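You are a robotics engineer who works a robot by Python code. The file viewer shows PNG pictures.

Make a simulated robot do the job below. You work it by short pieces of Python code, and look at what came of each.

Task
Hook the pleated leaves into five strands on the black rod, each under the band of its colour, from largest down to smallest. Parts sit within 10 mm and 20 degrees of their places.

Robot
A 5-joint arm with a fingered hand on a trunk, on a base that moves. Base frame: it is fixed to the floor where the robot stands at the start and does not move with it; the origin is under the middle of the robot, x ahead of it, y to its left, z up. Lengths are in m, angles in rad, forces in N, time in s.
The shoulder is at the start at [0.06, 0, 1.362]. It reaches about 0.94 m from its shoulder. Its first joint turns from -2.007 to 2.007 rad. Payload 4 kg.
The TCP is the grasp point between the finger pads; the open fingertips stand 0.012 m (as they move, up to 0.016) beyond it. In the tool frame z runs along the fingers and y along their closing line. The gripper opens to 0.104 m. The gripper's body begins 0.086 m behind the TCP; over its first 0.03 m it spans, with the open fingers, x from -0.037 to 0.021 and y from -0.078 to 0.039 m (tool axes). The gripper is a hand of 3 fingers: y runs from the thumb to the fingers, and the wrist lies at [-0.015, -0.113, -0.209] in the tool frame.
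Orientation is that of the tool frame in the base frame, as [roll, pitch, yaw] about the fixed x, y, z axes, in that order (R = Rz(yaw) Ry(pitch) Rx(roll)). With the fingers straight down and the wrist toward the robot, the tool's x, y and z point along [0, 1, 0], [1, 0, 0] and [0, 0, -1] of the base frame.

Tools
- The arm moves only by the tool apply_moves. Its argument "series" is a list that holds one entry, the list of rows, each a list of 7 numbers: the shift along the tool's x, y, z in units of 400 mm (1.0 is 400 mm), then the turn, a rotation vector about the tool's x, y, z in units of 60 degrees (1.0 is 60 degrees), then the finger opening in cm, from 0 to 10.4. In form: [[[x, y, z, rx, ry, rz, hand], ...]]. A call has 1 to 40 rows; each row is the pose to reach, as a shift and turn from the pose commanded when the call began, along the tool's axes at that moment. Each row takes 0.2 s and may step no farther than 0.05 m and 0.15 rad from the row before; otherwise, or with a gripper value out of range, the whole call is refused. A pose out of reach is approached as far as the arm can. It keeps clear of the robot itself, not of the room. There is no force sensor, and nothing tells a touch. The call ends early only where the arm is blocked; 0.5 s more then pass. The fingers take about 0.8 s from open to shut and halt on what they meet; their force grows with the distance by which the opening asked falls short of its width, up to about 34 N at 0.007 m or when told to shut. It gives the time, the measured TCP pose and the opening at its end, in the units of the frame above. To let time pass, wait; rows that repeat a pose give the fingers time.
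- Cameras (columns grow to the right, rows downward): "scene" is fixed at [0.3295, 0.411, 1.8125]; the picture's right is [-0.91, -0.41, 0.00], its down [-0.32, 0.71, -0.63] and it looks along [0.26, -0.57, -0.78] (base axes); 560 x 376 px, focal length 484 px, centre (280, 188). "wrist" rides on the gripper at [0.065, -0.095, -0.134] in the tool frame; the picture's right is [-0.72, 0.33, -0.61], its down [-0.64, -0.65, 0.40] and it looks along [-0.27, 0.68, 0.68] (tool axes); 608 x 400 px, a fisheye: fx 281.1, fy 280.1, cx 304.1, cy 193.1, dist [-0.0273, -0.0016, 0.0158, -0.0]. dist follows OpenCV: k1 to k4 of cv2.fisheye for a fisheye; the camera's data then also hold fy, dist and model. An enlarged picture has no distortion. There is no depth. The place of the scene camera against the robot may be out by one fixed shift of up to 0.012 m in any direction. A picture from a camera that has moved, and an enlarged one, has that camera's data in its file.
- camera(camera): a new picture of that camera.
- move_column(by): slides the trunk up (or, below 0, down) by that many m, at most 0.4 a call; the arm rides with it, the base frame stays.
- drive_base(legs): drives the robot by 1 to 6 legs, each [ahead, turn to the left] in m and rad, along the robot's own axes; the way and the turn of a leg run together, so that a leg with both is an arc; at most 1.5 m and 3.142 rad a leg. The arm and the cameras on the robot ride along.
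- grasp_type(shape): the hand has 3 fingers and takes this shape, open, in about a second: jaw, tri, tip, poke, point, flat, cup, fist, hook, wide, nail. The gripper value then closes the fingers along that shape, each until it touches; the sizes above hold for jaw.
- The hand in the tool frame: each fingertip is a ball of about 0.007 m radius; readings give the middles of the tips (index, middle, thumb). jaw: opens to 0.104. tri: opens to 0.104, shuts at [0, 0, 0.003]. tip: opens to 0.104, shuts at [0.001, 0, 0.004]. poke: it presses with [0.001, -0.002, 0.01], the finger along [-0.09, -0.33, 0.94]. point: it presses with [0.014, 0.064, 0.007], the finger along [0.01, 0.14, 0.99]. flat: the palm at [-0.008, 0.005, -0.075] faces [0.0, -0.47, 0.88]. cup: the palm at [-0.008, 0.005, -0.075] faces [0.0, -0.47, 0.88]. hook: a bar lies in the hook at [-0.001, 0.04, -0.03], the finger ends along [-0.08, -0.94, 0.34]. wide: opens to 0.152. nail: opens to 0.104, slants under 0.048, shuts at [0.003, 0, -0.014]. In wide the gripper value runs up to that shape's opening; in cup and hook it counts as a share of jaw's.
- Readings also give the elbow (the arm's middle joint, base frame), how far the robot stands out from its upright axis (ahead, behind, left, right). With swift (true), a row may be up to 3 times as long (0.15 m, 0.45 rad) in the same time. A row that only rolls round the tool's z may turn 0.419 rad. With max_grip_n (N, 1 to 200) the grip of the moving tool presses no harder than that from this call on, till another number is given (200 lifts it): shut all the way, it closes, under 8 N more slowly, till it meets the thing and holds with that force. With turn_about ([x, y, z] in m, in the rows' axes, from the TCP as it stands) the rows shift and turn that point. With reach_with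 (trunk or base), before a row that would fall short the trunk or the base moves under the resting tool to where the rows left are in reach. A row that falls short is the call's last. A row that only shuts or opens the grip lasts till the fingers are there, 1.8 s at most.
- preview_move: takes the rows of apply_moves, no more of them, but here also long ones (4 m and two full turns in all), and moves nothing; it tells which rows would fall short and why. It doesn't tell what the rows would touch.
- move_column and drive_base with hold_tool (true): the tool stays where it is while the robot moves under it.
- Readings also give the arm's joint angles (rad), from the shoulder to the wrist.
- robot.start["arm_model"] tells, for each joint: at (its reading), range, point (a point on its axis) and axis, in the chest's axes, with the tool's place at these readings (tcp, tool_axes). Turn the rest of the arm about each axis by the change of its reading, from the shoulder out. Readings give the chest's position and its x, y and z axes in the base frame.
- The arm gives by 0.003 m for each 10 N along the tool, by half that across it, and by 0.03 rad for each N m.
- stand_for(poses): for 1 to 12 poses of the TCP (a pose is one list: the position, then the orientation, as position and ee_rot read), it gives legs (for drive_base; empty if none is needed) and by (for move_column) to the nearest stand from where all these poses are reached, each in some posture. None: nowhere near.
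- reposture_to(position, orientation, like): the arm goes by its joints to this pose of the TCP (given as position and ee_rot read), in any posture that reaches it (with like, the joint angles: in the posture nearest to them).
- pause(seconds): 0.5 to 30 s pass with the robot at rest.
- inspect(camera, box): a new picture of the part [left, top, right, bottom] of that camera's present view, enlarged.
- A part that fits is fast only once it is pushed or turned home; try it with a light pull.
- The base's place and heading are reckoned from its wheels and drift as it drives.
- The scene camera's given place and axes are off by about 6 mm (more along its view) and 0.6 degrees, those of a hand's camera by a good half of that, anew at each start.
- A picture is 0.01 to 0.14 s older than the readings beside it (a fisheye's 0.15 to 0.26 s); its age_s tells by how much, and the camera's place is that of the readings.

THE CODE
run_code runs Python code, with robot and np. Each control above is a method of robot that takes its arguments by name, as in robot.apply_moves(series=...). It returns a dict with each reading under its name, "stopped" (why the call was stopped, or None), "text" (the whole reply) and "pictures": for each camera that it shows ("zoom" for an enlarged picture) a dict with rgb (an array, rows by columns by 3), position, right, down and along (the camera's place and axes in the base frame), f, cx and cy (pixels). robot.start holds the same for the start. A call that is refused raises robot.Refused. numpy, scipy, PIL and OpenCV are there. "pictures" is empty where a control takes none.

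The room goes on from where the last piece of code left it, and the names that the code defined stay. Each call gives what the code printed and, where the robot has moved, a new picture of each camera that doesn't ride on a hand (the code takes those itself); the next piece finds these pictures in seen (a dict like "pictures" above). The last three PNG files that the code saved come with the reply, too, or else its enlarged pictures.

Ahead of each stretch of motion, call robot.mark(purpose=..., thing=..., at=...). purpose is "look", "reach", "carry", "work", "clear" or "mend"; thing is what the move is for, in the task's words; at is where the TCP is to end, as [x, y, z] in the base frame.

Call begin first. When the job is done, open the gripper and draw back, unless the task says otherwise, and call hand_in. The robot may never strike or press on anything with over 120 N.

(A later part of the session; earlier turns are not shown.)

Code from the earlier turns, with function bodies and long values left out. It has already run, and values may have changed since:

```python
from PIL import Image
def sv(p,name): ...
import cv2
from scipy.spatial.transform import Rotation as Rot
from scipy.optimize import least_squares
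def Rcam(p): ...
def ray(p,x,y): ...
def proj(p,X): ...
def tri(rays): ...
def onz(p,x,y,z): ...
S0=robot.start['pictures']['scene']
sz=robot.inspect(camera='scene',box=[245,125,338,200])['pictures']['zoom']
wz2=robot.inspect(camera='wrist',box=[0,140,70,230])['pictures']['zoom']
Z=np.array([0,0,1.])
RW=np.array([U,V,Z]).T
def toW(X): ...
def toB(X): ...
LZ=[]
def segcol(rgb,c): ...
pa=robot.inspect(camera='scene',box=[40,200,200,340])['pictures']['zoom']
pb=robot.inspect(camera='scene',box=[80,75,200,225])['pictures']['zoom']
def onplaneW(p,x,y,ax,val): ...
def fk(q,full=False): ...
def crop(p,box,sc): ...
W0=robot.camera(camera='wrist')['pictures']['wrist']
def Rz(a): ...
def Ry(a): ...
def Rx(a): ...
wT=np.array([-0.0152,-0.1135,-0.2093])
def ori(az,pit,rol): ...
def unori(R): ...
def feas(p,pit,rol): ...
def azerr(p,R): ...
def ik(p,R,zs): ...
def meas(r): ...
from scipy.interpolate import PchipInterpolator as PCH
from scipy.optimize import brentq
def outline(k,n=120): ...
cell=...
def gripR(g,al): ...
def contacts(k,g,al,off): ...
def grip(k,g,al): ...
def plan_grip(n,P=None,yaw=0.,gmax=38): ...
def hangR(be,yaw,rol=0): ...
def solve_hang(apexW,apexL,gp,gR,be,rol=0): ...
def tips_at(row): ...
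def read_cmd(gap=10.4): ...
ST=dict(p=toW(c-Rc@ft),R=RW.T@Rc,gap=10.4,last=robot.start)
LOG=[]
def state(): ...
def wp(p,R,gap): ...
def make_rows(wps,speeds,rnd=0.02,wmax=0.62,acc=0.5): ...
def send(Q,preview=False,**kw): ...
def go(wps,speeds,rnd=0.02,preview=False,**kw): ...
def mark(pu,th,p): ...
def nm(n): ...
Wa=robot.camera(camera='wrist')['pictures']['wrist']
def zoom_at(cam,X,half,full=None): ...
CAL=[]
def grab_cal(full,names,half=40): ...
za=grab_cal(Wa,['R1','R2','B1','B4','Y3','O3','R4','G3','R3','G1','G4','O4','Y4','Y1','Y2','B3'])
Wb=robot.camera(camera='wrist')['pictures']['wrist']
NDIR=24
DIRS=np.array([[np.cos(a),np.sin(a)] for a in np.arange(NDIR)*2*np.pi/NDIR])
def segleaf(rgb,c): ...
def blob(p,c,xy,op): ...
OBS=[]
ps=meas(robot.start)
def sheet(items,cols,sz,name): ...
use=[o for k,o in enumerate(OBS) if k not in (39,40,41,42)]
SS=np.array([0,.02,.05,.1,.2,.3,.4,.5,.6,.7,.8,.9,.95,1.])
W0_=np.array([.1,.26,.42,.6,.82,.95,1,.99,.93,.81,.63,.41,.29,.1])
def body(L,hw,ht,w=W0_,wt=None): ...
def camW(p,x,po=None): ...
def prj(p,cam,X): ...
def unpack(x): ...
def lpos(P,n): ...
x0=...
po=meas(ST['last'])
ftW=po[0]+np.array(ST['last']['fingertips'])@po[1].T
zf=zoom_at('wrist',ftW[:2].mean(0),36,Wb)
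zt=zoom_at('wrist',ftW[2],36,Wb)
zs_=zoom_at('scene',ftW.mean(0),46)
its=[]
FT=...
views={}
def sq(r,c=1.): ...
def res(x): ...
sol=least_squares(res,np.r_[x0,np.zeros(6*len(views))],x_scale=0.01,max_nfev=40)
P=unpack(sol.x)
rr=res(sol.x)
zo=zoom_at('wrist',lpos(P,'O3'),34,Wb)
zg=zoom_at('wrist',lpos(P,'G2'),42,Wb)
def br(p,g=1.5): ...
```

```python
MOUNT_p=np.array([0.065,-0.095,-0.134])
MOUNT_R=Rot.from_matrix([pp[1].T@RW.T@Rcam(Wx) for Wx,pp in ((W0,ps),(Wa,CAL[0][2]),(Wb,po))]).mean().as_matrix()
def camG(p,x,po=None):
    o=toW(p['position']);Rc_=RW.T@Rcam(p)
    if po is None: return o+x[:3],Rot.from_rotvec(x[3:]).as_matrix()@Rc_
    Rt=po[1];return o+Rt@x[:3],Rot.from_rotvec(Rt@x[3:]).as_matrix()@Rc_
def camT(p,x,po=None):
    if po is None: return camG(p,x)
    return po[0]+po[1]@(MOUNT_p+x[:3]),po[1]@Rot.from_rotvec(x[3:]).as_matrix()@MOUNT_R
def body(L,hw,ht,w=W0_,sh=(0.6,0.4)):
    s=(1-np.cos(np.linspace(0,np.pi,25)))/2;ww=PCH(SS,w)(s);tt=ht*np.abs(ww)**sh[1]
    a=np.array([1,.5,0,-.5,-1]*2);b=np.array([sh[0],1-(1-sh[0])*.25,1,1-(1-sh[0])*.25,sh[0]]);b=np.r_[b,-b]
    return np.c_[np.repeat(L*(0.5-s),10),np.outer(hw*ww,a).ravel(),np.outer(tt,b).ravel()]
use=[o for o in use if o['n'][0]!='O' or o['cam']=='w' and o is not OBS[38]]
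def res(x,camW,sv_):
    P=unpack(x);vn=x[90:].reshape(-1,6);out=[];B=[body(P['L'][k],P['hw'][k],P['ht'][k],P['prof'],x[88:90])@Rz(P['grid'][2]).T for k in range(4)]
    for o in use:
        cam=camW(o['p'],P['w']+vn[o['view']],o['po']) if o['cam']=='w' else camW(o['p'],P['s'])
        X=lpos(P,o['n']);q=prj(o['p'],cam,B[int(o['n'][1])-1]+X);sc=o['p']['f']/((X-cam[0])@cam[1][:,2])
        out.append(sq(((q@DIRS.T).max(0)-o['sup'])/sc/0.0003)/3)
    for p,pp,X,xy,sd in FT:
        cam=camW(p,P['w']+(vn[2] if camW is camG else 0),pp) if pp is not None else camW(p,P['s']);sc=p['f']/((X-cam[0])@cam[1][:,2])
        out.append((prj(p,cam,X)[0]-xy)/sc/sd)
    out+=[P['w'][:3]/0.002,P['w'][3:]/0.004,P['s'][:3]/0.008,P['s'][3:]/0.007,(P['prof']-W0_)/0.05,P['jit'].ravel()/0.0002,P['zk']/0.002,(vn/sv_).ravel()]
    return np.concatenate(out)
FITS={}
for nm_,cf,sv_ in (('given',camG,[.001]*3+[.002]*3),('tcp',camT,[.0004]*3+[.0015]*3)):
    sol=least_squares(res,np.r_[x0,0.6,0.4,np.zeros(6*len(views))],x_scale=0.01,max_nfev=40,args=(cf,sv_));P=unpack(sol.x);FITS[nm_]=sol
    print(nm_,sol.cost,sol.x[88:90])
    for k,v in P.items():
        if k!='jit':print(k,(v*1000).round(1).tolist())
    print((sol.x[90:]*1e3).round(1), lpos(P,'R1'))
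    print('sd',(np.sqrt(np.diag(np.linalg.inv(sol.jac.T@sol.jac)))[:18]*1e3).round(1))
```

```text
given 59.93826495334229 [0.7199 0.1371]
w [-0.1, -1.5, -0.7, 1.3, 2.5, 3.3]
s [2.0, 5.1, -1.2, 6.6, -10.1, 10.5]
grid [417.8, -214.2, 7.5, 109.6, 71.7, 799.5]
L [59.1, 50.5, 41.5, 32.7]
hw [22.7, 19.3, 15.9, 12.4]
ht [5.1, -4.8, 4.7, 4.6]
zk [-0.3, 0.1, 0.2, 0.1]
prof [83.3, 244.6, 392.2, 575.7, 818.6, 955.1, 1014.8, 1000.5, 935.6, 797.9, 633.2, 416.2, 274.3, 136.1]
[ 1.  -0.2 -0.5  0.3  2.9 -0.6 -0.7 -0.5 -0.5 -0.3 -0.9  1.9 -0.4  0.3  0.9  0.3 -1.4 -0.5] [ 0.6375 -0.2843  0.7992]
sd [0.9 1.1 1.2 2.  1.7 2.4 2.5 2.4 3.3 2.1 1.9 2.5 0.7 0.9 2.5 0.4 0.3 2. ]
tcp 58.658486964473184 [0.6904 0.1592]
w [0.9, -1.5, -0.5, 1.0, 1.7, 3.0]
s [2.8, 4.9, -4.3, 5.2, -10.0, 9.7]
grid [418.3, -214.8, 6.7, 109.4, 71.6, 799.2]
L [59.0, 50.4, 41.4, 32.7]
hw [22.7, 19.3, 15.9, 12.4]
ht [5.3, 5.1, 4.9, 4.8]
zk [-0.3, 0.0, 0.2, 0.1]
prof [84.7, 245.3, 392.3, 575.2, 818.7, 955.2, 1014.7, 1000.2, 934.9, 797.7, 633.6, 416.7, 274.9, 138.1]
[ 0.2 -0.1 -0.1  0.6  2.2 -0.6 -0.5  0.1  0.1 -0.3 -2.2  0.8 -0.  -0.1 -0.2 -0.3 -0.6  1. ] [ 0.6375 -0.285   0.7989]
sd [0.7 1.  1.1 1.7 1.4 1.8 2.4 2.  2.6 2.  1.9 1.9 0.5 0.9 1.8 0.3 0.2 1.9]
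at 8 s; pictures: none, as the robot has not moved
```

```python
sol=FITS['tcp'];P=unpack(sol.x);VN=sol.x[90:].reshape(-1,6);SHP=sol.x[88:90]
XW=P['w'].copy();XS=P['s'].copy();poa=CAL[0][2]
def cS(p): return camG(p,XS)
def cV(p,v): return camT(p,XW+VN[v],[ps,poa,po][v])
def rayc(p,cam,x,y):
    d=cam[1]@np.array([(x-p['cx'])/p['f'],(y-p['cy'])/p['f'],1]);return cam[0],d/np.linalg.norm(d)
def hit(r,ax,val): return r[0]+r[1]*(val-r[0][ax])/r[1][ax]
zc=robot.inspect(camera='scene',box=[170,135,263,198])['pictures']['zoom']
zd=robot.inspect(camera='wrist',box=[85,212,135,262])['pictures']['zoom']
sv(zc,'a.png');sv(zd,'b.png')
print('b2',tri([rayc(wz2,cV(wz2,0),537,323),rayc(sz,cS(sz),448,163)]))
X=lpos(P,'O3');cam=cV(zo,2)
for xy in [(234,745),(232,695),(203,660),(152,643),(166,724)]: print('hook O3',((hit(rayc(zo,cam,xy[0],xy[1]-608),1,X[1]+0.0002)-X)*1e3).round(1))
for xy in [(402,1027),(377,1139)]: print('eye O3',((hit(rayc(zo,cam,xy[0],xy[1]-608),2,X[2])-X)*1e3).round(1))
X=lpos(P,'G2');cam=cV(zg,2)
for xy in [(1024,1008),(1120,1034),(1070,1149),(964,1121)]: print('eye G2',((hit(rayc(zg,cam,xy[0]-608,xy[1]-608),2,X[2])-X)*1e3).round(1))
X=lpos(P,'G4');p=za['G4'];cam=cV(p,1)
for xy in [(764,222),(761,190),(741,168),(702,165),(714,216)]: print('hook G4',((hit(rayc(p,cam,xy[0]-608,xy[1]),1,X[1]+0.0002)-X)*1e3).round(1))
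X=lpos(P,'G1');p=za['G1'];cam=cV(p,1)
for xy in [(176,236),(171,206),(156,189),(127,194),(139,240)]: print('hook G1',((hit(rayc(p,cam,xy[0],xy[1]),1,X[1]+0.0002)-X)*1e3).round(1))
for xy in [(326,420),(388,438),(384,485),(316,467)]: print('eye G1',((hit(rayc(p,cam,xy[0],xy[1]),2,X[2])-X)*1e3).round(1))
```

```text
b2 (array([ 0.3632, -0.6833,  0.7851]), [0.0003921654803635739, 0.00039216548036336224])
hook O3 [21.1  0.2  2.6]
hook O3 [25.   0.2  8.5]
hook O3 [31.6  0.2  7.3]
hook O3 [40.3  0.2 -0.8]
hook O3 [32.2  0.2 -8.6]
eye O3 [-20.2   0.    0. ]
eye O3 [-30.8  11.2   0. ]
eye G2 [-25.2  -0.5   0. ]
eye G2 [-35.5 -11.3   0. ]
eye G2 [-46.8  -0.4   0. ]
eye G2 [-36.   10.8   0. ]
hook G4 [16.7  0.2  2.9]
hook G4 [20.6  0.2  8.6]
hook G4 [26.9  0.2  8.4]
hook G4 [35.3  0.2 -0.1]
hook G4 [27.6  0.2 -7.8]
hook G1 [29.1  0.2  3.2]
hook G1 [32.9  0.2  8.9]
hook G1 [38.9  0.2  8.8]
hook G1 [47.7  0.2 -0.4]
hook G1 [40.4  0.2 -8.3]
eye G1 [-30.   -0.4   0. ]
eye G1 [-39.9 -11.3   0. ]
eye G1 [-51.5  -0.9   0. ]
eye G1 [-41.2  11.    0. ]
at 8 s; pictures: a.png, b.png
```

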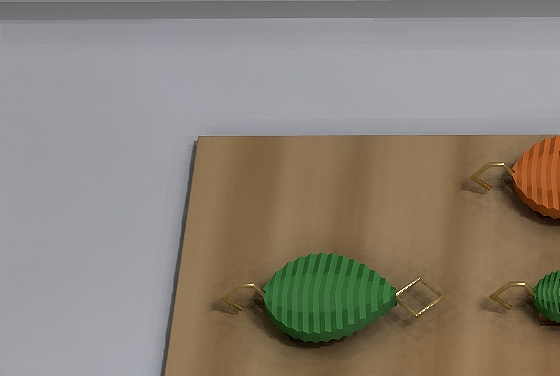

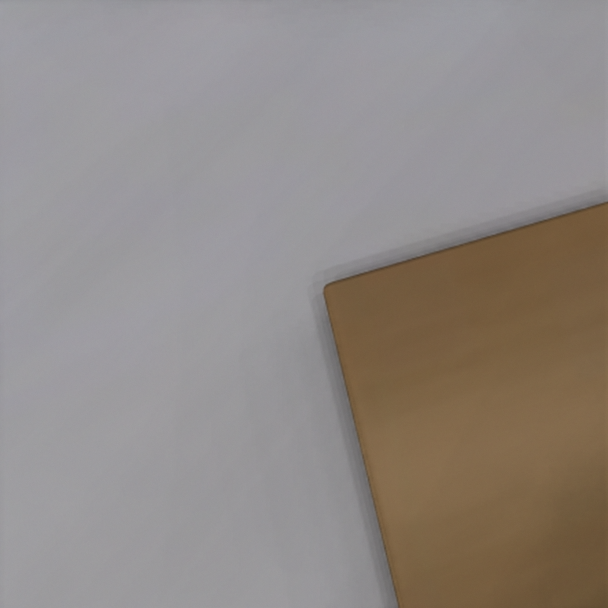

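```python
print('b1',tri([rayc(za['G1'],cV(za['G1'],1),399,107),rayc(zc,cS(zc),198,136)]))
print('b4',tri([rayc(zd,cV(zd,2),326,283),rayc(LZ[17],cS(LZ[17]),78,302)]))
print('stand',[hit(rayc(S0,cS(S0),x,y),2,0.795) for x,y in [(171.5,205),(150,328),(105,328)]])
print('posts',hit(rayc(pb,cS(pb),302,333),2,0.795),hit(rayc(pa,cS(pa),290,345),2,0.795))
for zz in (1.16,1.17,1.18): print(zz,hit(rayc(pb,cS(pb),192,32),2,zz),hit(rayc(pa,cS(pa),114,62),2,zz),hit(rayc(pb,cS(pb),266,187),2,zz-0.01))
POS={n:lpos(P,n) for n in cell};LYAW=P['grid'][2]
LEN={1:.0592,2:.0504,3:.0415,4:.0327};HW={1:.0230,2:.0196,3:.0161,4:.0126}
_s=np.array([0,.005,.02,.05,.1,.2,.3,.4,.5,.6,.7,.8,.9,.95,1.]);_w=np.array([0,.12,.245,.39,.575,.807,.945,1,.987,.922,.787,.625,.41,.27,.13]);WP=PCH(_s,_w)
PROF=P['prof'].copy()
for n in POS:
    g,al,gp,gR,w,c_=plan_grip(n,yaw=LYAW);print(n,POS[n],'g %.0f al %.0f w %.1f'%(np.degrees(g),np.degrees(al),w*1e3),np.round(ik(POS[n]+gp,Rz(LYAW)@gR,1.164),2))
```

```text
b1 (array([ 0.712 , -0.6815,  0.7856]), [4.330746448238004e-05, 4.330746448205086e-05])
b4 (array([ 0.7084, -0.1745,  0.7859]), [0.00021377203377496518, 0.00021377203377509482])
stand [array([ 0.7732, -0.5066,  0.795 ]), array([ 0.7697, -0.1722,  0.795 ]), array([ 0.8683, -0.1716,  0.795 ])]
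posts [ 0.8311 -0.4972  0.795 ] [ 0.8271 -0.1708  0.795 ]
1.16 [ 0.8481 -0.5367  1.16  ] [ 0.8441 -0.1983  1.16  ] [ 0.7563 -0.3715  1.15  ]
1.17 [ 0.8423 -0.5246  1.17  ] [ 0.8384 -0.1914  1.17  ] [ 0.752  -0.3621  1.16  ]
1.18 [ 0.8365 -0.5125  1.18  ] [ 0.8326 -0.1846  1.18  ] [ 0.7477 -0.3528  1.17  ]
R1 [ 0.6375 -0.285   0.7989] g 38 al 21 w 45.8 [ 0.04  1.07  1.63 -0.28  0.56]
R2 [ 0.5282 -0.2857  0.7992] g 38 al 16 w 38.6 [ 0.13  0.94  1.98 -0.47  0.44]
R3 [ 0.6391 -0.4999  0.7994] g 38 al 8 w 31.2 [0.29 1.35 0.92 0.21 0.24]
R4 [ 0.5292 -0.429   0.7992] g 38 al 7 w 23.8 [ 0.31  1.04  1.63 -0.18  0.21]
O1 [ 0.5306 -0.644   0.7989] g 37 al 0 w 45.6 [ 0.51  1.51  0.56  0.42 -0.  ]
O2 [ 0.4183 -0.2148  0.7992] g 38 al 16 w 38.6 [ 0.12  0.88  2.38 -0.81  0.45]
O3 [ 0.6381 -0.3567  0.7994] g 38 al 16 w 31.3 [ 0.13  1.12  1.46 -0.13  0.44]
O4 [ 0.5297 -0.5006  0.7992] g 38 al 4 w 23.7 [ 0.39  1.13  1.4  -0.04  0.12]
Y1 [ 0.5276 -0.2141  0.7989] g 38 al 22 w 45.8 [ 0.02  0.93  2.1  -0.63  0.59]
Y2 [ 0.4196 -0.4298  0.7992] g 38 al 2 w 38.5 [ 0.44  0.93  1.92 -0.35  0.05]
Y3 [ 0.5287 -0.3574  0.7994] g 38 al 11 w 31.2 [ 0.23  0.98  1.82 -0.33  0.32]
Y4 [ 0.4203 -0.5014  0.7992] g 36 al 0 w 23.7 [ 0.51  1.    1.71 -0.22  0.  ]
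Traceback (most recent call last):
  File "code28", line 11, in <module>
    g,al,gp,gR,w,c_=plan_grip(n,yaw=LYAW);print(n,POS[n],'g %.0f al %.0f w %.1f'%(np.degrees(g),np.degrees(al),w*1e3),np.round(ik(POS[n]+gp,Rz(LYAW)@gR,1.164),2))
                                                                                                                      ~~~~~~~~^^^^^^^^^^^^^^^^^^^^^^^^^^^^^^^^^^^
TypeError: unsupported operand type(s) for *: 'NoneType' and 'float'
at 8 s; pictures: none, as the robot has not moved
```

```python
EYE0={c:hit(rayc(pb,cS(pb),x,y),0,0.748)+0.0108*Z for c,(x,y) in dict(B=(307,92),G=(292,151),Y=(275,218),O=(257,292),R=(237,372)).items()}
print(EYE0)
APX=0.0187
def ikp(p,R,zs):
    q=ik(p,R,zs);return None if q is None else np.round(q[1:4],2)
GM={n:38 for n in POS};GM['G1']=30;GM['O1']=30;GM['R3']=34
for n in [c+str(k) for k in (1,2,3,4) for c in 'ROYGB']:
    k=int(n[1]);g,al,gp,gR,w,c_=plan_grip(n,yaw=LYAW,gmax=GM[n])
    E=EYE0[n[0]]-Z*sum(LEN[j]+APX+0.0217-0.0028 for j in range(1,k))
    for be in np.radians(np.arange(90,40,-2)):
        p,R,yaw=solve_hang(E-0.008*Z,np.array([LEN[k]/2+APX,0,0]),gp,gR,be)
        if (p+R@wT)[2]>0.853: break
    print(n,'g %.0f al %.0f'%(np.degrees(g),np.degrees(al)),'be %.0f yaw %.0f wz %.3f'%(np.degrees(be),np.degrees(yaw),(p+R@wT)[2]),*[x for zs in (1.164,1.11) for x in (ikp(POS[n]+gp,Rz(LYAW)@gR,zs),ikp(p,R,zs),'|')])
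```

```text
{'B': array([ 0.748 , -0.4853,  1.1515]), 'G': array([ 0.748 , -0.419 ,  1.1509]), 'Y': array([ 0.748 , -0.3502,  1.1501]), 'O': array([ 0.748 , -0.282 ,  1.1481]), 'R': array([ 0.748 , -0.2144,  1.1469])}
R1 g 38 al 21 be 90 yaw 4 wz 0.957 [ 1.07  1.63 -0.28] [ 1.2   1.46 -1.72] | [ 0.94  1.69 -0.22] [ 1.06  1.55 -1.67] |
O1 g 30 al 5 be 90 yaw 8 wz 1.013 [1.5 0.6 0.4] [ 1.04  1.59 -1.42] | [1.35 0.73 0.41] [ 0.91  1.65 -1.35] |
Y1 g 38 al 22 be 90 yaw -7 wz 0.956 [ 0.93  2.1  -0.63] [ 1.3   1.21 -1.59] | [ 0.77  2.17 -0.54] [ 1.16  1.3  -1.55] |
G1 g 30 al 12 be 90 yaw -3 wz 0.994 None [ 1.22  1.23 -1.34] | [1.44 0.56 0.46] [ 1.1   1.3  -1.29] |
B1 g 38 al 10 be 90 yaw -10 wz 0.990 [ 0.86  2.25 -0.64] [ 1.34  0.98 -1.26] | [ 0.69  2.32 -0.53] [ 1.21  1.07 -1.22] |
R2 g 38 al 16 be 90 yaw 6 wz 0.876 [ 0.94  1.98 -0.47] [ 1.4   1.33 -1.73] | [ 0.79  2.04 -0.38] [ 1.25  1.45 -1.71] |
O2 g 38 al 16 be 90 yaw 0 wz 0.876 [ 0.88  2.38 -0.81] [ 1.44  1.22 -1.66] | [ 0.68  2.46 -0.7 ] [ 1.29  1.35 -1.65] |
Y2 g 38 al 2 be 90 yaw 2 wz 0.920 [ 0.93  1.92 -0.35] [ 1.32  1.3  -1.46] | [ 0.79  1.98 -0.27] [ 1.18  1.41 -1.42] |
G2 g 43 al 22 be 90 yaw -14 wz 0.862 [ 1.03  1.74 -0.37] [ 1.7   0.65 -1.46] | [ 0.9   1.81 -0.3 ] [ 1.5   0.89 -1.5 ] |
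B2 g 29 al 0 be 90 yaw -3 wz 0.939 [1.25 1.12 0.13] [ 1.42  0.99 -1.14] | [1.13 1.19 0.18] [ 1.28  1.11 -1.12] |
R3 g 34 al 12 be 78 yaw 7 wz 0.854 [1.34 0.95 0.18] [ 1.41  1.42 -1.56] | [1.21 1.03 0.22] [ 1.26  1.55 -1.54] |
O3 g 38 al 16 be 74 yaw -2 wz 0.854 [ 1.12  1.46 -0.13] [ 1.44  1.34 -1.52] | [ 1.    1.52 -0.07] [ 1.29  1.47 -1.5 ] |
Y3 g 38 al 11 be 78 yaw -5 wz 0.854 [ 0.98  1.82 -0.33] [ 1.49  1.19 -1.44] | [ 0.84  1.88 -0.25] [ 1.33  1.34 -1.43] |
G3 g 38 al 12 be 76 yaw -9 wz 0.861 [1.21 1.23 0.02] [ 1.53  1.05 -1.31] | [1.09 1.3  0.08] [ 1.37  1.21 -1.31] |
B3 g 32 al 0 be 88 yaw -4 wz 0.858 [ 1.1   1.45 -0.06] [ 1.68  0.71 -1.12] | [0.98 1.51 0.  ] [ 1.49  0.93 -1.15] |
R4 g 38 al 7 be 62 yaw 6 wz 0.854 [ 1.04  1.63 -0.18] [ 1.39  1.49 -1.34] | [ 0.91  1.69 -0.11] [ 1.24  1.62 -1.32] |
O4 g 38 al 4 be 64 yaw 3 wz 0.856 [ 1.13  1.4  -0.04] [ 1.41  1.4  -1.27] | [1.01 1.46 0.03] [ 1.26  1.53 -1.25] |
Y4 g 36 al 0 be 68 yaw 1 wz 0.855 [ 1.    1.71 -0.22] [ 1.46  1.27 -1.19] | [ 0.87  1.77 -0.14] [ 1.31  1.41 -1.17] |
G4 g 38 al 1 be 66 yaw -5 wz 0.858 [1.26 1.09 0.14] [ 1.51  1.12 -1.08] | [1.14 1.17 0.19] [ 1.35  1.27 -1.08] |
B4 g 38 al 6 be 64 yaw -11 wz 0.855 [ 0.88  2.1  -0.5 ] [ 1.61  0.88 -0.96] | [ 0.72  2.16 -0.4 ] [ 1.44  1.06 -0.97] |
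at 8 s; pictures: none, as the robot has not moved
```

```python
SAG=np.array([-0.0012,0.0003,-0.0014])
def pick_plan(n):
    g,al,gp,gR,w,c_=plan_grip(n,yaw=LYAW,gmax=GM[n])
    gp=gp+np.array([0,0,0.0035*np.cos(al)+0.0025*np.sin(al)-0.0005])
    R=Rz(LYAW)@gR;p=POS[n]+Rz(LYAW)@gp
    return dict(n=n,k=int(n[1]),gp=gp,gR=gR,w=w,p=p,R=R,op=w*100+1.8)
def wires(k):
    L=LEN[k]/2
    hook=np.array([[L-0.001,0,0.002],[L+0.0038,0,0.0086],[L+0.0100,0,0.0086],[L+APX,0,0],[L+0.0108,0,-0.0081]])
    eye=np.array([[-L,0,0],[-L-0.0108,0.011,0],[-L-0.0217,0,0],[-L-0.0108,-0.011,0],[-L,0,0]])
    return hook,eye
BODY={k:body(LEN[k],HW[k]/1.014,0.005,PROF,SHP) for k in LEN}
def line(im,q,col,closed=False): cv2.polylines(im,[((q-0.5)*16).round().astype(np.int32)],closed,col,1,cv2.LINE_AA,4)
def draw_leaf(im,p,cam,k,X,R,col=(0,255,255)):
    h,e=wires(k);line(im,prj(p,cam,X+h@R.T),col)
    if k<4: line(im,prj(p,cam,X+e@R.T),col)
    q=prj(p,cam,X+BODY[k]@R.T);line(im,cv2.convexHull(q.astype(np.float32))[:,0],col,True)
def wcam(): return camT(None,XW,meas(ST['last']))
def wzoom(X,half):
    cam=wcam();d=dict(W0,position=toB(cam[0]),right=toB(cam[1][:,0]),down=toB(cam[1][:,1]),along=toB(cam[1][:,2]))
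    return zoom_at('wrist',X,half,d)
def szoom(X,half=46):
    x,y=prj(S0,cS(S0),X)[0];b=[x-half,y-half*376/560,x+half+1,y+half*376/560]
    return robot.inspect(camera='scene',box=[int(round(v)) for v in b])['pictures']['zoom']
G=pick_plan('R1');print(G)
mark('reach',nm('R1'),G['p'])
r=go([wp(G['p']-SAG-G['R'][:,2]*0.04,G['R'],G['op']),wp(G['p']-SAG,G['R'],G['op'])],[0.1,0.06]);print(r['fingertips'])
p1=wzoom(POS['R1'],80);im=br(p1);draw_leaf(im,p1,wcam(),1,POS['R1'],Rz(LYAW));Image.fromarray(im).save('a.png')
p2=szoom(POS['R1']);sv(p2,'b.png')
```

```text
{'n': 'R1', 'k': 1, 'gp': array([0.0054, 0.0018, 0.0037]), 'gR': array([[ 0.7375,  0.6157,  0.2775],
       [ 0.5762, -0.788 ,  0.2168],
       [ 0.3522,  0.    , -0.9359]]), 'w': np.float64(0.04575560869960555), 'p': array([ 0.6429, -0.2832,  0.8025]), 'R': array([[ 0.7336,  0.6209,  0.276 ],
       [ 0.5812, -0.7839,  0.2187],
       [ 0.3522,  0.    , -0.9359]]), 'op': np.float64(6.375560869960555)}
t 9.9 n 7 p [ 0.6435 -0.2836  0.8022] err mm [-0.6 -0.1 -1.7] mrad [1.5 3.6 0.9] gap 0.0647
[[0.0058, 0.0389, 0.0039], [-0.011, 0.0385, 0.0041], [-0.0001, -0.0393, 0.0029]]
at 10 s; pictures: scene, a.png, b.png
```

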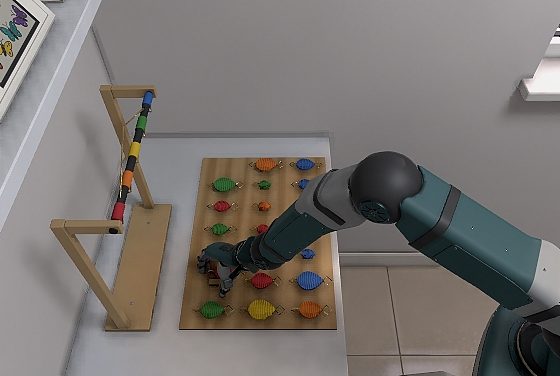

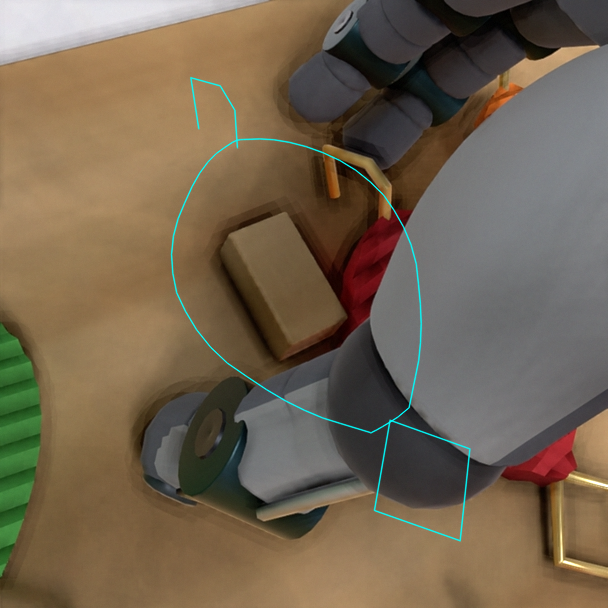

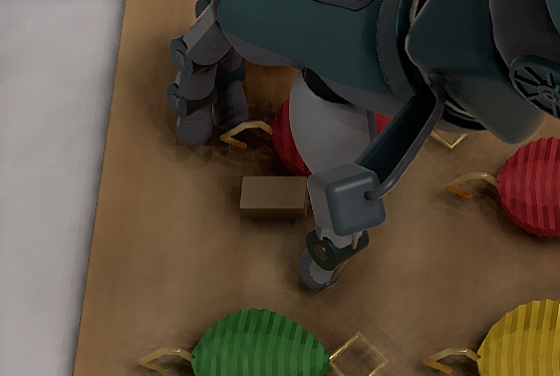

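```python
print(r['text'])
sv_=dict(ST);ST.update(p=LOG[-2][0],R=LOG[-2][1],gap=7.0)
print(make_rows([wp(G['p']-SAG-G['R'][:,2]*0.04,G['R'],G['op']),wp(G['p']-SAG,G['R'],G['op'])],[0.1,0.06]));ST.update(sv_)
Wc=robot.camera(camera='wrist')['pictures']['wrist'];Image.fromarray(br(Wc)).resize((1216,800),Image.BICUBIC).save('a.png')
p2=szoom(POS['R1']+[-0.025,-0.025,0]);Image.fromarray(br(p2)).resize((1120,752),Image.BICUBIC).save('b.png')
```

```text
clock: 9.9
position: [0.7032, 0.0034, 0.8022]
ee_rot: [-3.138, -0.358, 1.09]
finger_gap: 0.0647
shape: jaw
fingertips: [[0.0058, 0.0389, 0.0039], [-0.011, 0.0385, 0.0041], [-0.0001, -0.0393, 0.0029]]
joint angles: [0.044, 1.063, 0.0, 1.627, 0.0, -0.271, 0.557]
elbow: [0.372, -0.0133, 1.2991]
joints allow a turn about the tool's z of: [0.0, 0.0]
trunk travel left (down, up): [-0.675, 0.315]
robot x, y, heading: [0.0, -0.0001, 0.002]
stands out: [0.759, 0.286, 0.326, 0.326]
chest position: [-0.0005, 0.0007, 1.1642]
chest axes: [[1.0, 0.0, 0.0], [0.0, 1.0, 0.0], [0.0, 0.0, 1.0]]
[[ 0.61   -0.2959  0.8751  2.4182  0.5484  6.8901]
 [ 0.6205 -0.2942  0.8598  2.4168  0.5531  6.656 ]
 [ 0.6294 -0.2924  0.8452  2.4157  0.5568  6.4746]
 [ 0.6352 -0.2901  0.8325  2.4152  0.5584  6.3938]
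 [ 0.6389 -0.2876  0.8216  2.415   0.5587  6.3756]
 [ 0.642  -0.2852  0.8111  2.415   0.5587  6.3756]
 [ 0.6441 -0.2835  0.8039  2.415   0.5587  6.3756]]
at 10 s; pictures: a.png, b.png
```

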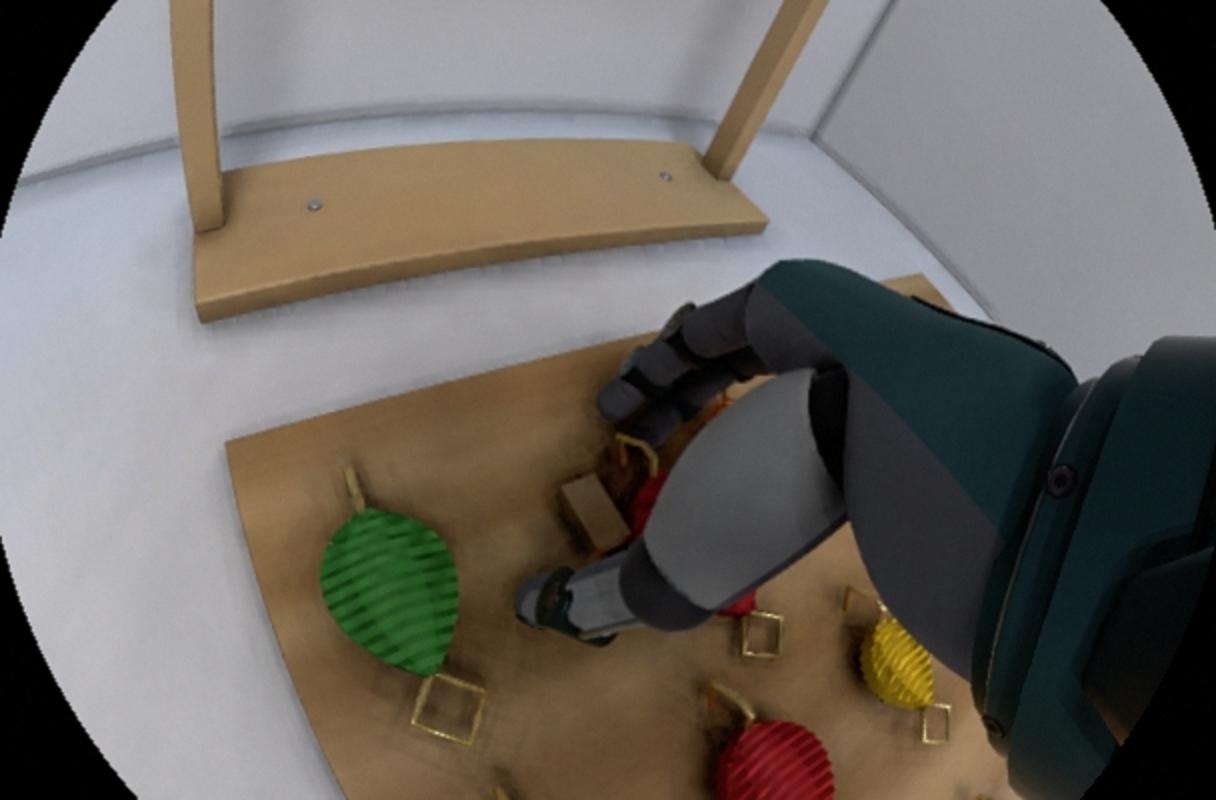

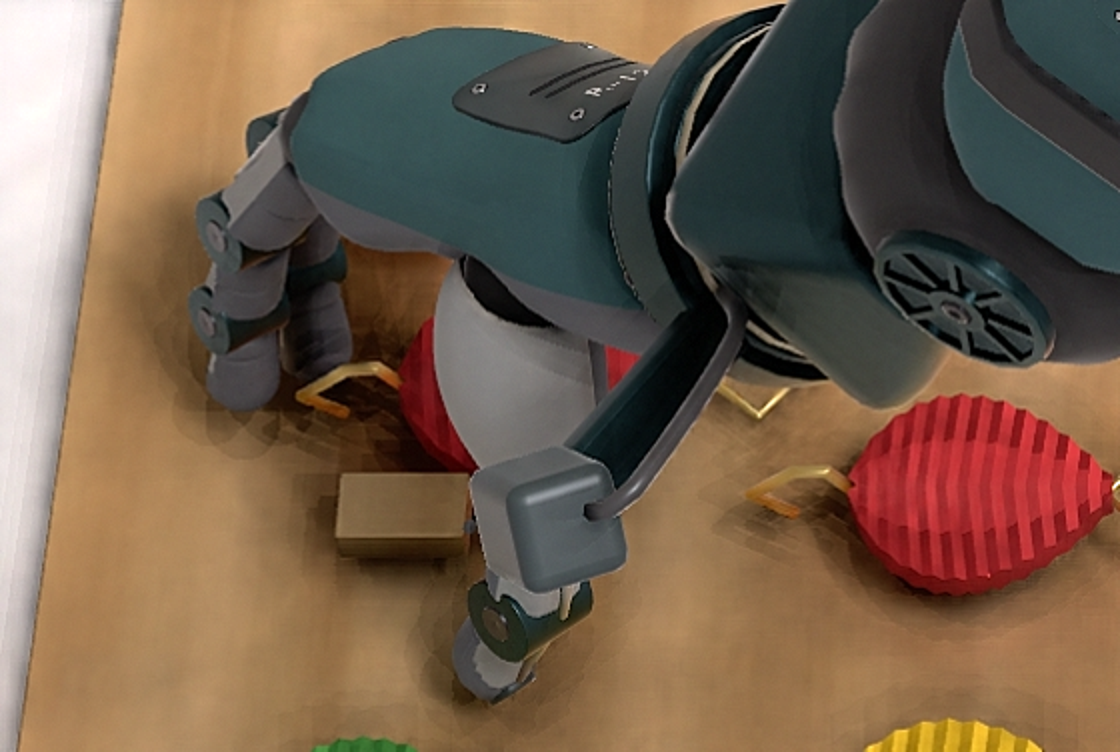

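```python
cw=wcam();cs_=cS(p2)
for a,b in [((326,148),(300,397)),((335,195),(348,413)),((388,187),(383,368))]:
    X,e=tri([rayc(p1,cw,*a),rayc(p2,cs_,b[0]/2,b[1]/2)]);print(X,((X-POS['R1'])*1e3).round(1),np.round(e,4))
X,e=tri([rayc(p1,cw,557,563),rayc(p2,cs_,760/2,414/2)]);print(X,((X-POS['R1'])*1e3).round(1),np.round(e,4))
for a,b in [((221,247),(336,538)),((287,212),(342,474))]:
    X,e=tri([rayc(p1,cw,*a),rayc(p2,cs_,b[0]/2,b[1]/2)]);print('pad',X,((X-POS['R1'])*1e3).round(1),np.round(e,4))
print([((hit(rayc(p1,cw,*a),2,0.794)-POS['R1'])*1e3).round(1) for a in [(228,234),(287,212),(346,316),(287,346)]])
```

```text
[ 0.6622 -0.3077  0.795 ] [ 24.6 -22.6  -3.9] [0.0006 0.0006]
[ 0.6535 -0.3073  0.7892] [ 16.  -22.2  -9.7] [0.0008 0.0008]
[ 0.6451 -0.3085  0.805 ] [  7.6 -23.5   6.2] [0.0008 0.0008]
[ 0.5728 -0.3125  0.7801] [-64.7 -27.4 -18.8] [0.0007 0.0007]
pad [ 0.6517 -0.2774  0.7923] [14.2  7.6 -6.6] [0.0017 0.0017]
pad [ 0.6521 -0.2914  0.7946] [14.6 -6.3 -4.3] [0.0004 0.0004]
[array([15. ,  7.6, -4.9]), array([14.8, -6.2, -4.9]), array([-9. , -5.9, -4.9]), array([-9.3,  8. , -4.9])]
at 10 s; pictures: none, as the robot has not moved
```

```python
tg=ST['p']+np.array([-0.035,-0.03,0.062])
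mark('mend',nm('R1'),tg)
s_=state();a=s_.copy();a[2]+=0.035;b=s_.copy();b[:3]=tg
r=go([a,b],[0.06,0.1],rnd=0.012)
Xn=POS['R1']+[-0.0235,-0.023,-0.005]
p1=wzoom(Xn,70);Image.fromarray(br(p1)).save('a.png');cw=wcam()
p2=szoom(Xn);Image.fromarray(br(p2,1.3)).resize((1120,752),Image.BICUBIC).save('b.png')
```

```text
t 11.7 n 7 p [ 0.6078 -0.313   0.8658] err mm [-1.3  0.5 -0.1] mrad [ 0.4  0.1 -2.2] gap 0.0647
at 12 s; pictures: scene, a.png, b.png
```

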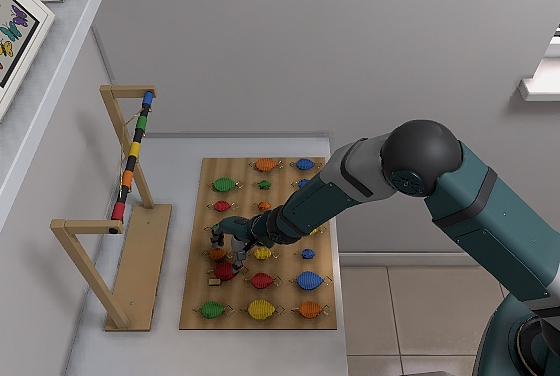

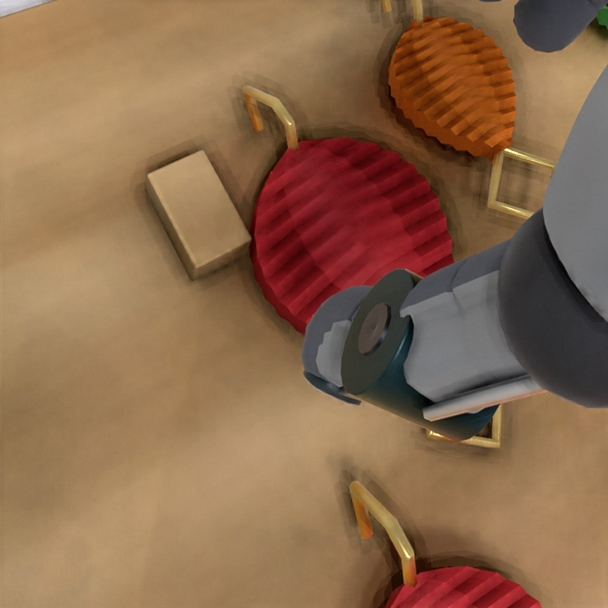

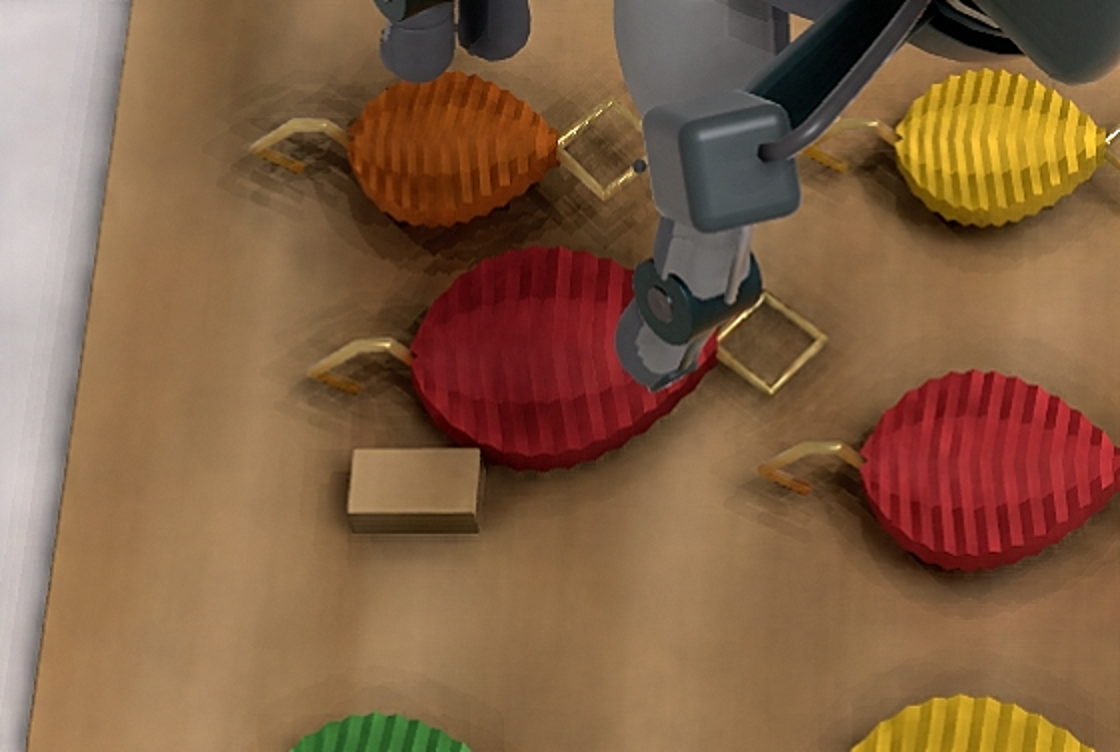

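```python
cs_=cS(p2);h,e=wires(1)
ob=[(p1,cw,h[3],(248,92)),(p1,cw,h[4],(259,128)),(p1,cw,h[2],(274,101)),(p1,cw,h[1],(291,122)),(p1,cw,e[2],(497,443)),(p1,cw,e[1],(430,433))]
ob+=[(p2,cs_,X,(x/2,y/2)) for X,(x,y) in [(h[3],(312,375)),(h[4],(357,390)),(h[2],(352,345)),(h[1],(392,343)),(e[3],(765,295)),(e[2],(824,338)),(e[1],(771,389)),(e[0],(718,343))]]
def fitpts(ob,X0,R0):
    def f(x):
        R=Rot.from_rotvec(x[3:]).as_matrix()@R0;o=[]
        for p,cam,XL,xy in ob:
            X=X0+x[:3]+R@XL;o.append((prj(p,cam,X)[0]-xy)/(p['f']/((X-cam[0])@cam[1][:,2]))*1e3)
        return np.concatenate(o)
    s=least_squares(f,np.zeros(6),x_scale=[.001]*3+[.02]*3);return X0+s.x[:3],Rot.from_rotvec(s.x[3:]).as_matrix()@R0,s.fun
Xr,Rr,f_=fitpts(ob,Xn,np.eye(3));print(Xr,np.degrees(Rot.from_matrix(Rr).as_euler('ZYX')),f_.round(1))
im=br(p1);draw_leaf(im,p1,cw,1,Xr,Rr);draw_leaf(im,p1,cw,3,POS['O3'],Rz(LYAW));draw_leaf(im,p1,cw,2,POS['R2'],Rz(LYAW));Image.fromarray(im).save('a.png')
im=br(p2,1.3);draw_leaf(im,p2,cs_,1,Xr,Rr)
for n in ('O3','R2','Y3','G2','Y1'): draw_leaf(im,p2,cs_,int(n[1]),POS[n],Rz(LYAW))
Image.fromarray(im).resize((1120,752),Image.BICUBIC).save('b.png')
```

```text
[ 0.6138 -0.316   0.7897] [ 6.1511 -2.9317  2.9697] [-0.5  0.1 -0.8  0.9 -0.2  0.6 -0.8  0.4 -1.6 -0.6 -1.  -0.7  0.9 -1.3  0.6 -0.4  1.2 -0.6 -0.4 -0.6  0.3 -0.6  0.1 -0.5  0.2 -0.4 -0.7 -0.1]
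at 12 s; pictures: a.png, b.png
```

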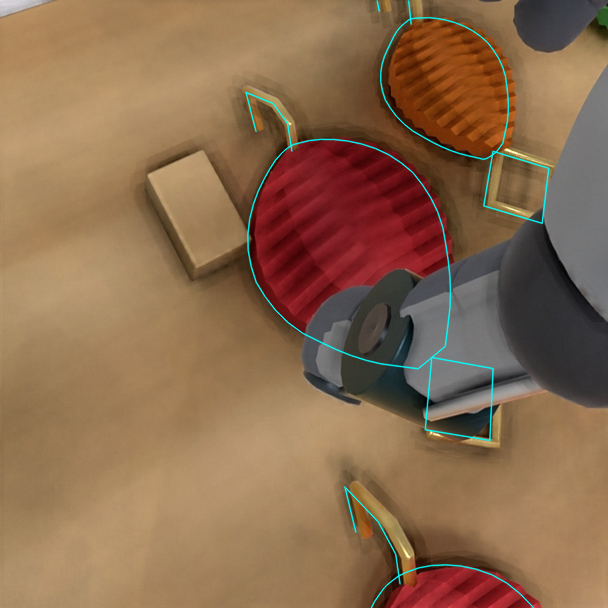

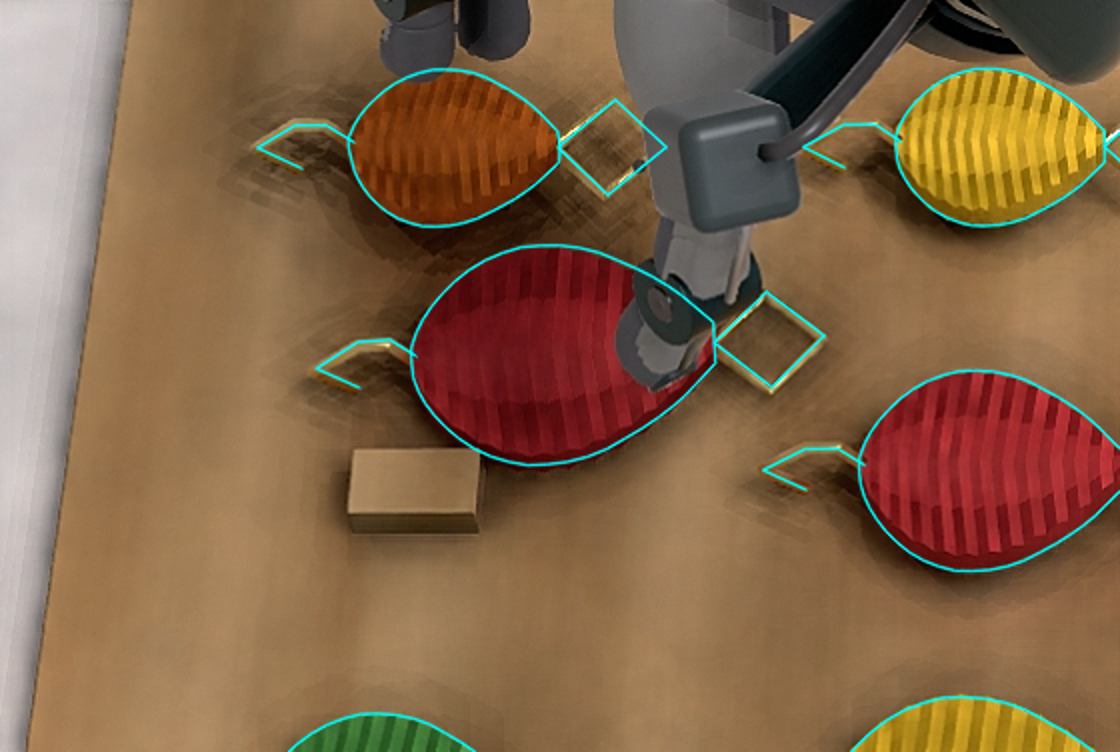

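```python
from scipy.spatial import cKDTree
Xr=np.array([0.6142,-0.3158,0.791]);yr=np.radians(6)
def dens(Pl,n=30): return np.concatenate([np.linspace(Pl[i],Pl[i+1],n) for i in range(len(Pl)-1)])
def foot(k,X,yaw,bodyonly=False):
    h,e=wires(k);pts=[outline(k,200)]+([] if bodyonly else [dens(h)[:,:2]]+([dens(e)[:,:2]] if k<4 else []))
    return X[:2]+np.concatenate(pts)@Rz(yaw)[:2,:2].T
def pinch(k,g,frac=0.5):
    """two-point pinch along angle g; offset chosen so both contact normals deviate equally"""
    O=outline(k,400);y=np.array([np.sin(g),-np.cos(g)]);x0=np.array([np.cos(g),np.sin(g)]);a=O@x0;b=O@y
    def ct(xc,sg):
        m=abs(a-xc)<0.007;h=sg*b[m]+np.sqrt(0.007**2-(a[m]-xc)**2);j=np.argmax(h);return sg*h[j],np.arcsin((xc-a[m][j])/0.007)
    off=brentq(lambda o:frac*ct(o,1)[1]+(1-frac)*ct(o,-1)[1],-0.006,0.012)
    f,t=ct(off,1),ct(off,-1)
    return np.r_[off*x0+(f[0]+t[0])/2*y,0],f[0]-t[0]-0.014,np.degrees([f[1],t[1]])
obs=cKDTree(np.concatenate([foot(int(n[1]),POS[n],LYAW) for n in POS if n!='R1']+[POS['R1'][:2]+dens(np.array([[15,8],[15,-6],[-9,-6],[-9,8],[15,8]]))*1e-3]))
for gd in (35,40,45,50,55):
    g=np.radians(gd);gp,w,an=pinch(1,g);p=Xr+Rz(yr)@gp;y=Rz(yr)@gripR(g,0)[:,1]
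    al=brentq(lambda a:azerr(p,Rz(yr)@gripR(g,a)),-0.4,0.8)
    print(gd,'al %.0f'%np.degrees(al),(gp*1e3).round(1),round(w*1e3,1),an.round(),[round(1e3*(obs.query((p+sg*y*(w/2+0.012))[:2])[0]-0.007),1) for sg in (1,-1)])
mark('mend',nm('R1'),Xr)
r=robot.grasp_type(shape='tip');print(r['text']);ST.update(last=r,gap=10.4)
Wc=robot.camera(camera='wrist')['pictures']['wrist'];Image.fromarray(br(Wc)).save('a.png')
p2=szoom(ST['p']+[0,0,0.02],55);Image.fromarray(br(p2,1.3)).save('b.png')
```

```text
35 al 15 [ 1.4 -1.2  0. ] 46.9 [-5.  5.] [-4.1, 13.9]
40 al 11 [ 0.6 -1.7  0. ] 47.5 [-7.  7.] [-5.4, 11.6]
45 al 7 [ 0.1 -2.   0. ] 48.3 [-10.  10.] [-6.9, 10.3]
50 al 3 [-0.3 -2.4  0. ] 49.3 [-11.  11.] [-4.8, 9.9]
55 al -0 [-0.5 -2.5  0. ] 50.5 [-13.  13.] [-2.1, 10.5]
clock: 12.6
position: [0.6828, -0.0383, 0.8658]
ee_rot: [3.142, -0.36, 1.02]
finger_gap: 0.0975
shape: tip
fingertips: [[0.0002, 0.0585, 0.0022], [-0.0085, -0.0037, -0.0426], [-0.0007, -0.0595, 0.0018]]
joint angles: [0.112, 0.876, 0.0, 1.778, 0.0, -0.241, 0.559]
elbow: [0.3442, -0.0334, 1.3523]
trunk travel left (down, up): [-0.675, 0.315]
robot x, y, heading: [0.0, -0.0001, 0.002]
stands out: [0.745, 0.286, 0.326, 0.326]
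chest position: [-0.0004, 0.0008, 1.1642]
chest axes: [[1.0, 0.0, -0.0001], [0.0, 1.0, -0.0001], [0.0001, 0.0001, 1.0]]
at 13 s; pictures: scene, a.png, b.png
```

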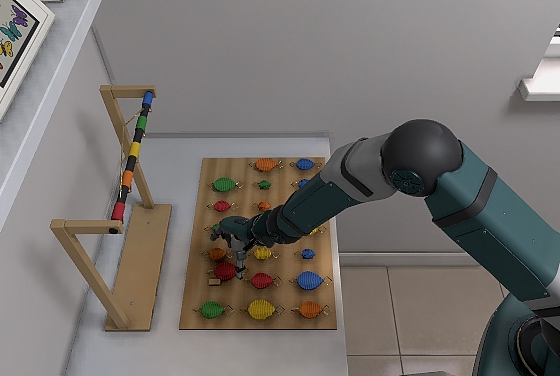

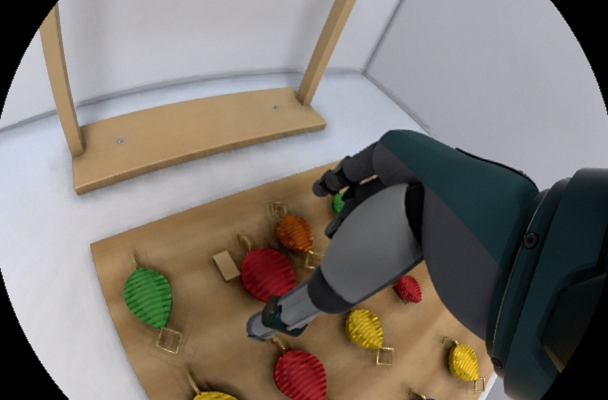

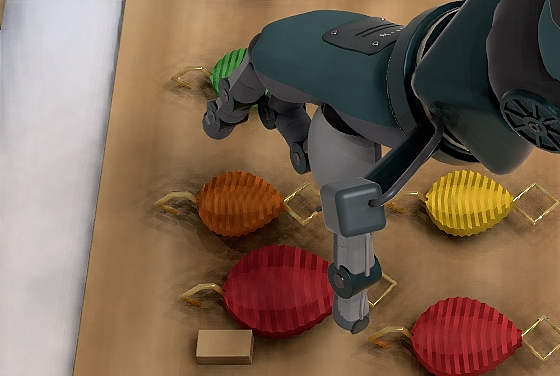

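```python
def pinch2(k,g,off):
    O=outline(k,400);y=np.array([np.sin(g),-np.cos(g)]);x0=np.array([np.cos(g),np.sin(g)]);a=O@x0;b=O@y
    def ct(xc,sg):
        m=abs(a-xc)<0.007;h=sg*b[m]+np.sqrt(0.007**2-(a[m]-xc)**2);j=np.argmax(h);return sg*h[j],np.arcsin((xc-a[m][j])/0.007)
    f,t=ct(off,1),ct(off,-1)
    return np.r_[off*x0+(f[0]+t[0])/2*y,0],f[0]-t[0]-0.014,np.degrees([f[1],t[1]])
for gd in (48,52,56,60,64):
  for off in (0,0.002,0.004,0.006):
    g=np.radians(gd);gp,w,an=pinch2(1,g,off);p=Xr+Rz(yr)@gp;y=Rz(yr)@gripR(g,0)[:,1]
    al=brentq(lambda a:azerr(p,Rz(yr)@gripR(g,a)),-0.4,0.8)
    print(gd,off,'al %.0f'%np.degrees(al),round(w*1e3,1),an.round(),'idx',((gp+gripR(g,0)[:,1]*(w/2+0.007))[:2]*1e3).round(1),[round(1e3*(obs.query((p+sg*y*(w/2+0.007+0.004))[:2])[0]-0.007),1) for sg in (1,-1)])
```

```text
48 0 al 5 48.8 [-7. 11.] idx [ 24.6 -22.1] [-3.8, 11.2]
48 0.002 al 5 48.6 [-4. 15.] idx [ 26.1 -20.8] [-2.1, 11.8]
48 0.004 al 5 48.1 [-2. 16.] idx [ 27.5 -19.4] [-0.3, 12.7]
48 0.006 al 5 47.6 [ 0. 18.] idx [ 28.9 -17.9] [1.6, 13.8]
52 0 al 2 49.6 [-9. 14.] idx [ 26.3 -20.6] [-1.5, 10.9]
52 0.002 al 2 49.3 [-5. 17.] idx [ 27.8 -19.1] [0.3, 11.2]
52 0.004 al 2 48.9 [-3. 19.] idx [ 29.1 -17.7] [2.2, 11.8]
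52 0.006 al 3 48.2 [ 1. 21.] idx [ 30.3 -16.1] [4.1, 12.6]
56 0 al -1 50.5 [-10.  17.] idx [ 28.  -18.9] [0.9, 11.1]
56 0.002 al -0 50.2 [-5. 17.] idx [ 29.3 -17.4] [2.8, 11.0]
56 0.004 al -0 49.6 [-1. 20.] idx [ 30.6 -15.8] [4.8, 11.2]
56 0.006 al -0 48.9 [ 1. 22.] idx [ 31.7 -14.1] [6.7, 11.8]
60 0 al -3 51.6 [-8. 17.] idx [ 29.6 -17.1] [3.5, 11.7]
60 0.002 al -3 51.1 [-6. 19.] idx [ 30.8 -15.5] [5.4, 11.2]
60 0.004 al -3 50.5 [-2. 22.] idx [ 31.9 -13.8] [7.4, 11.1]
60 0.006 al -3 49.7 [-1. 24.] idx [ 32.9 -12.1] [9.4, 11.3]
64 0 al -6 52.7 [-8. 18.] idx [ 31.  -15.1] [6.1, 12.7]
64 0.002 al -6 52.2 [-6. 21.] idx [ 32.1 -13.4] [8.1, 11.9]
64 0.004 al -6 51.5 [-5. 24.] idx [ 33.2 -11.7] [10.1, 11.4]
64 0.006 al -6 50.7 [-0. 26.] idx [ 34.1 -10. ] [12.1, 11.2]
at 13 s; pictures: none, as the robot has not moved
```

```python
g=np.radians(56);gp,w,an=pinch2(1,g,0.003);p=Xr+Rz(yr)@gp;p[2]=0.795
al=brentq(lambda a:azerr(p,Rz(yr)@gripR(g,a)),-0.4,0.8);R=Rz(yr)@gripR(g,al)
G=dict(n='R1',k=1,p=p,R=R,w=w,op=w*100+0.8,X=Xr,RL=Rz(yr)@Ry(-0.05))
mark('mend',nm('R1'),p)
r=go([wp(p-SAG+0.03*Z,R,G['op'])],0.06);print(r['fingertips'])
def tipsW():
    pm,Rm=meas(ST['last']);return pm+np.array(ST['last']['fingertips'])@Rm.T
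def draw_ball(im,p,cam,X,rad=0.007,col=(255,0,255)):
    a=np.linspace(0,2*np.pi,30);line(im,prj(p,cam,X+rad*np.c_[np.cos(a),np.sin(a),0*a]),col)
p1=wzoom(Xr,70);cw=wcam();im=br(p1);draw_leaf(im,p1,cw,1,Xr,G['RL']);draw_leaf(im,p1,cw,3,POS['O3'],Rz(LYAW))
for i in (0,2): draw_ball(im,p1,cw,tipsW()[i]-0.03*Z)
Image.fromarray(im).save('a.png');print(tipsW(),obs.query(tipsW()[:,:2])[0],cKDTree(foot(1,Xr,yr)).query(tipsW()[:,:2])[0])
```

```text
t 14.7 n 6 p [ 0.6188 -0.3134  0.8263] err mm [ 0.1  1.1 -0.1] mrad [ 3.1  2.4 -0.6] gap 0.0598
[[-0.0003, 0.0368, 0.0037], [-0.0086, -0.0038, -0.0482], [0.0001, -0.0383, 0.0026]]
[[ 0.6511 -0.3309  0.8225]
 [ 0.6117 -0.319   0.8746]
 [ 0.585  -0.2953  0.8238]] [0.0115 0.0274 0.0163] [0.0125 0.0177 0.0127]
at 15 s; pictures: scene, a.png
```

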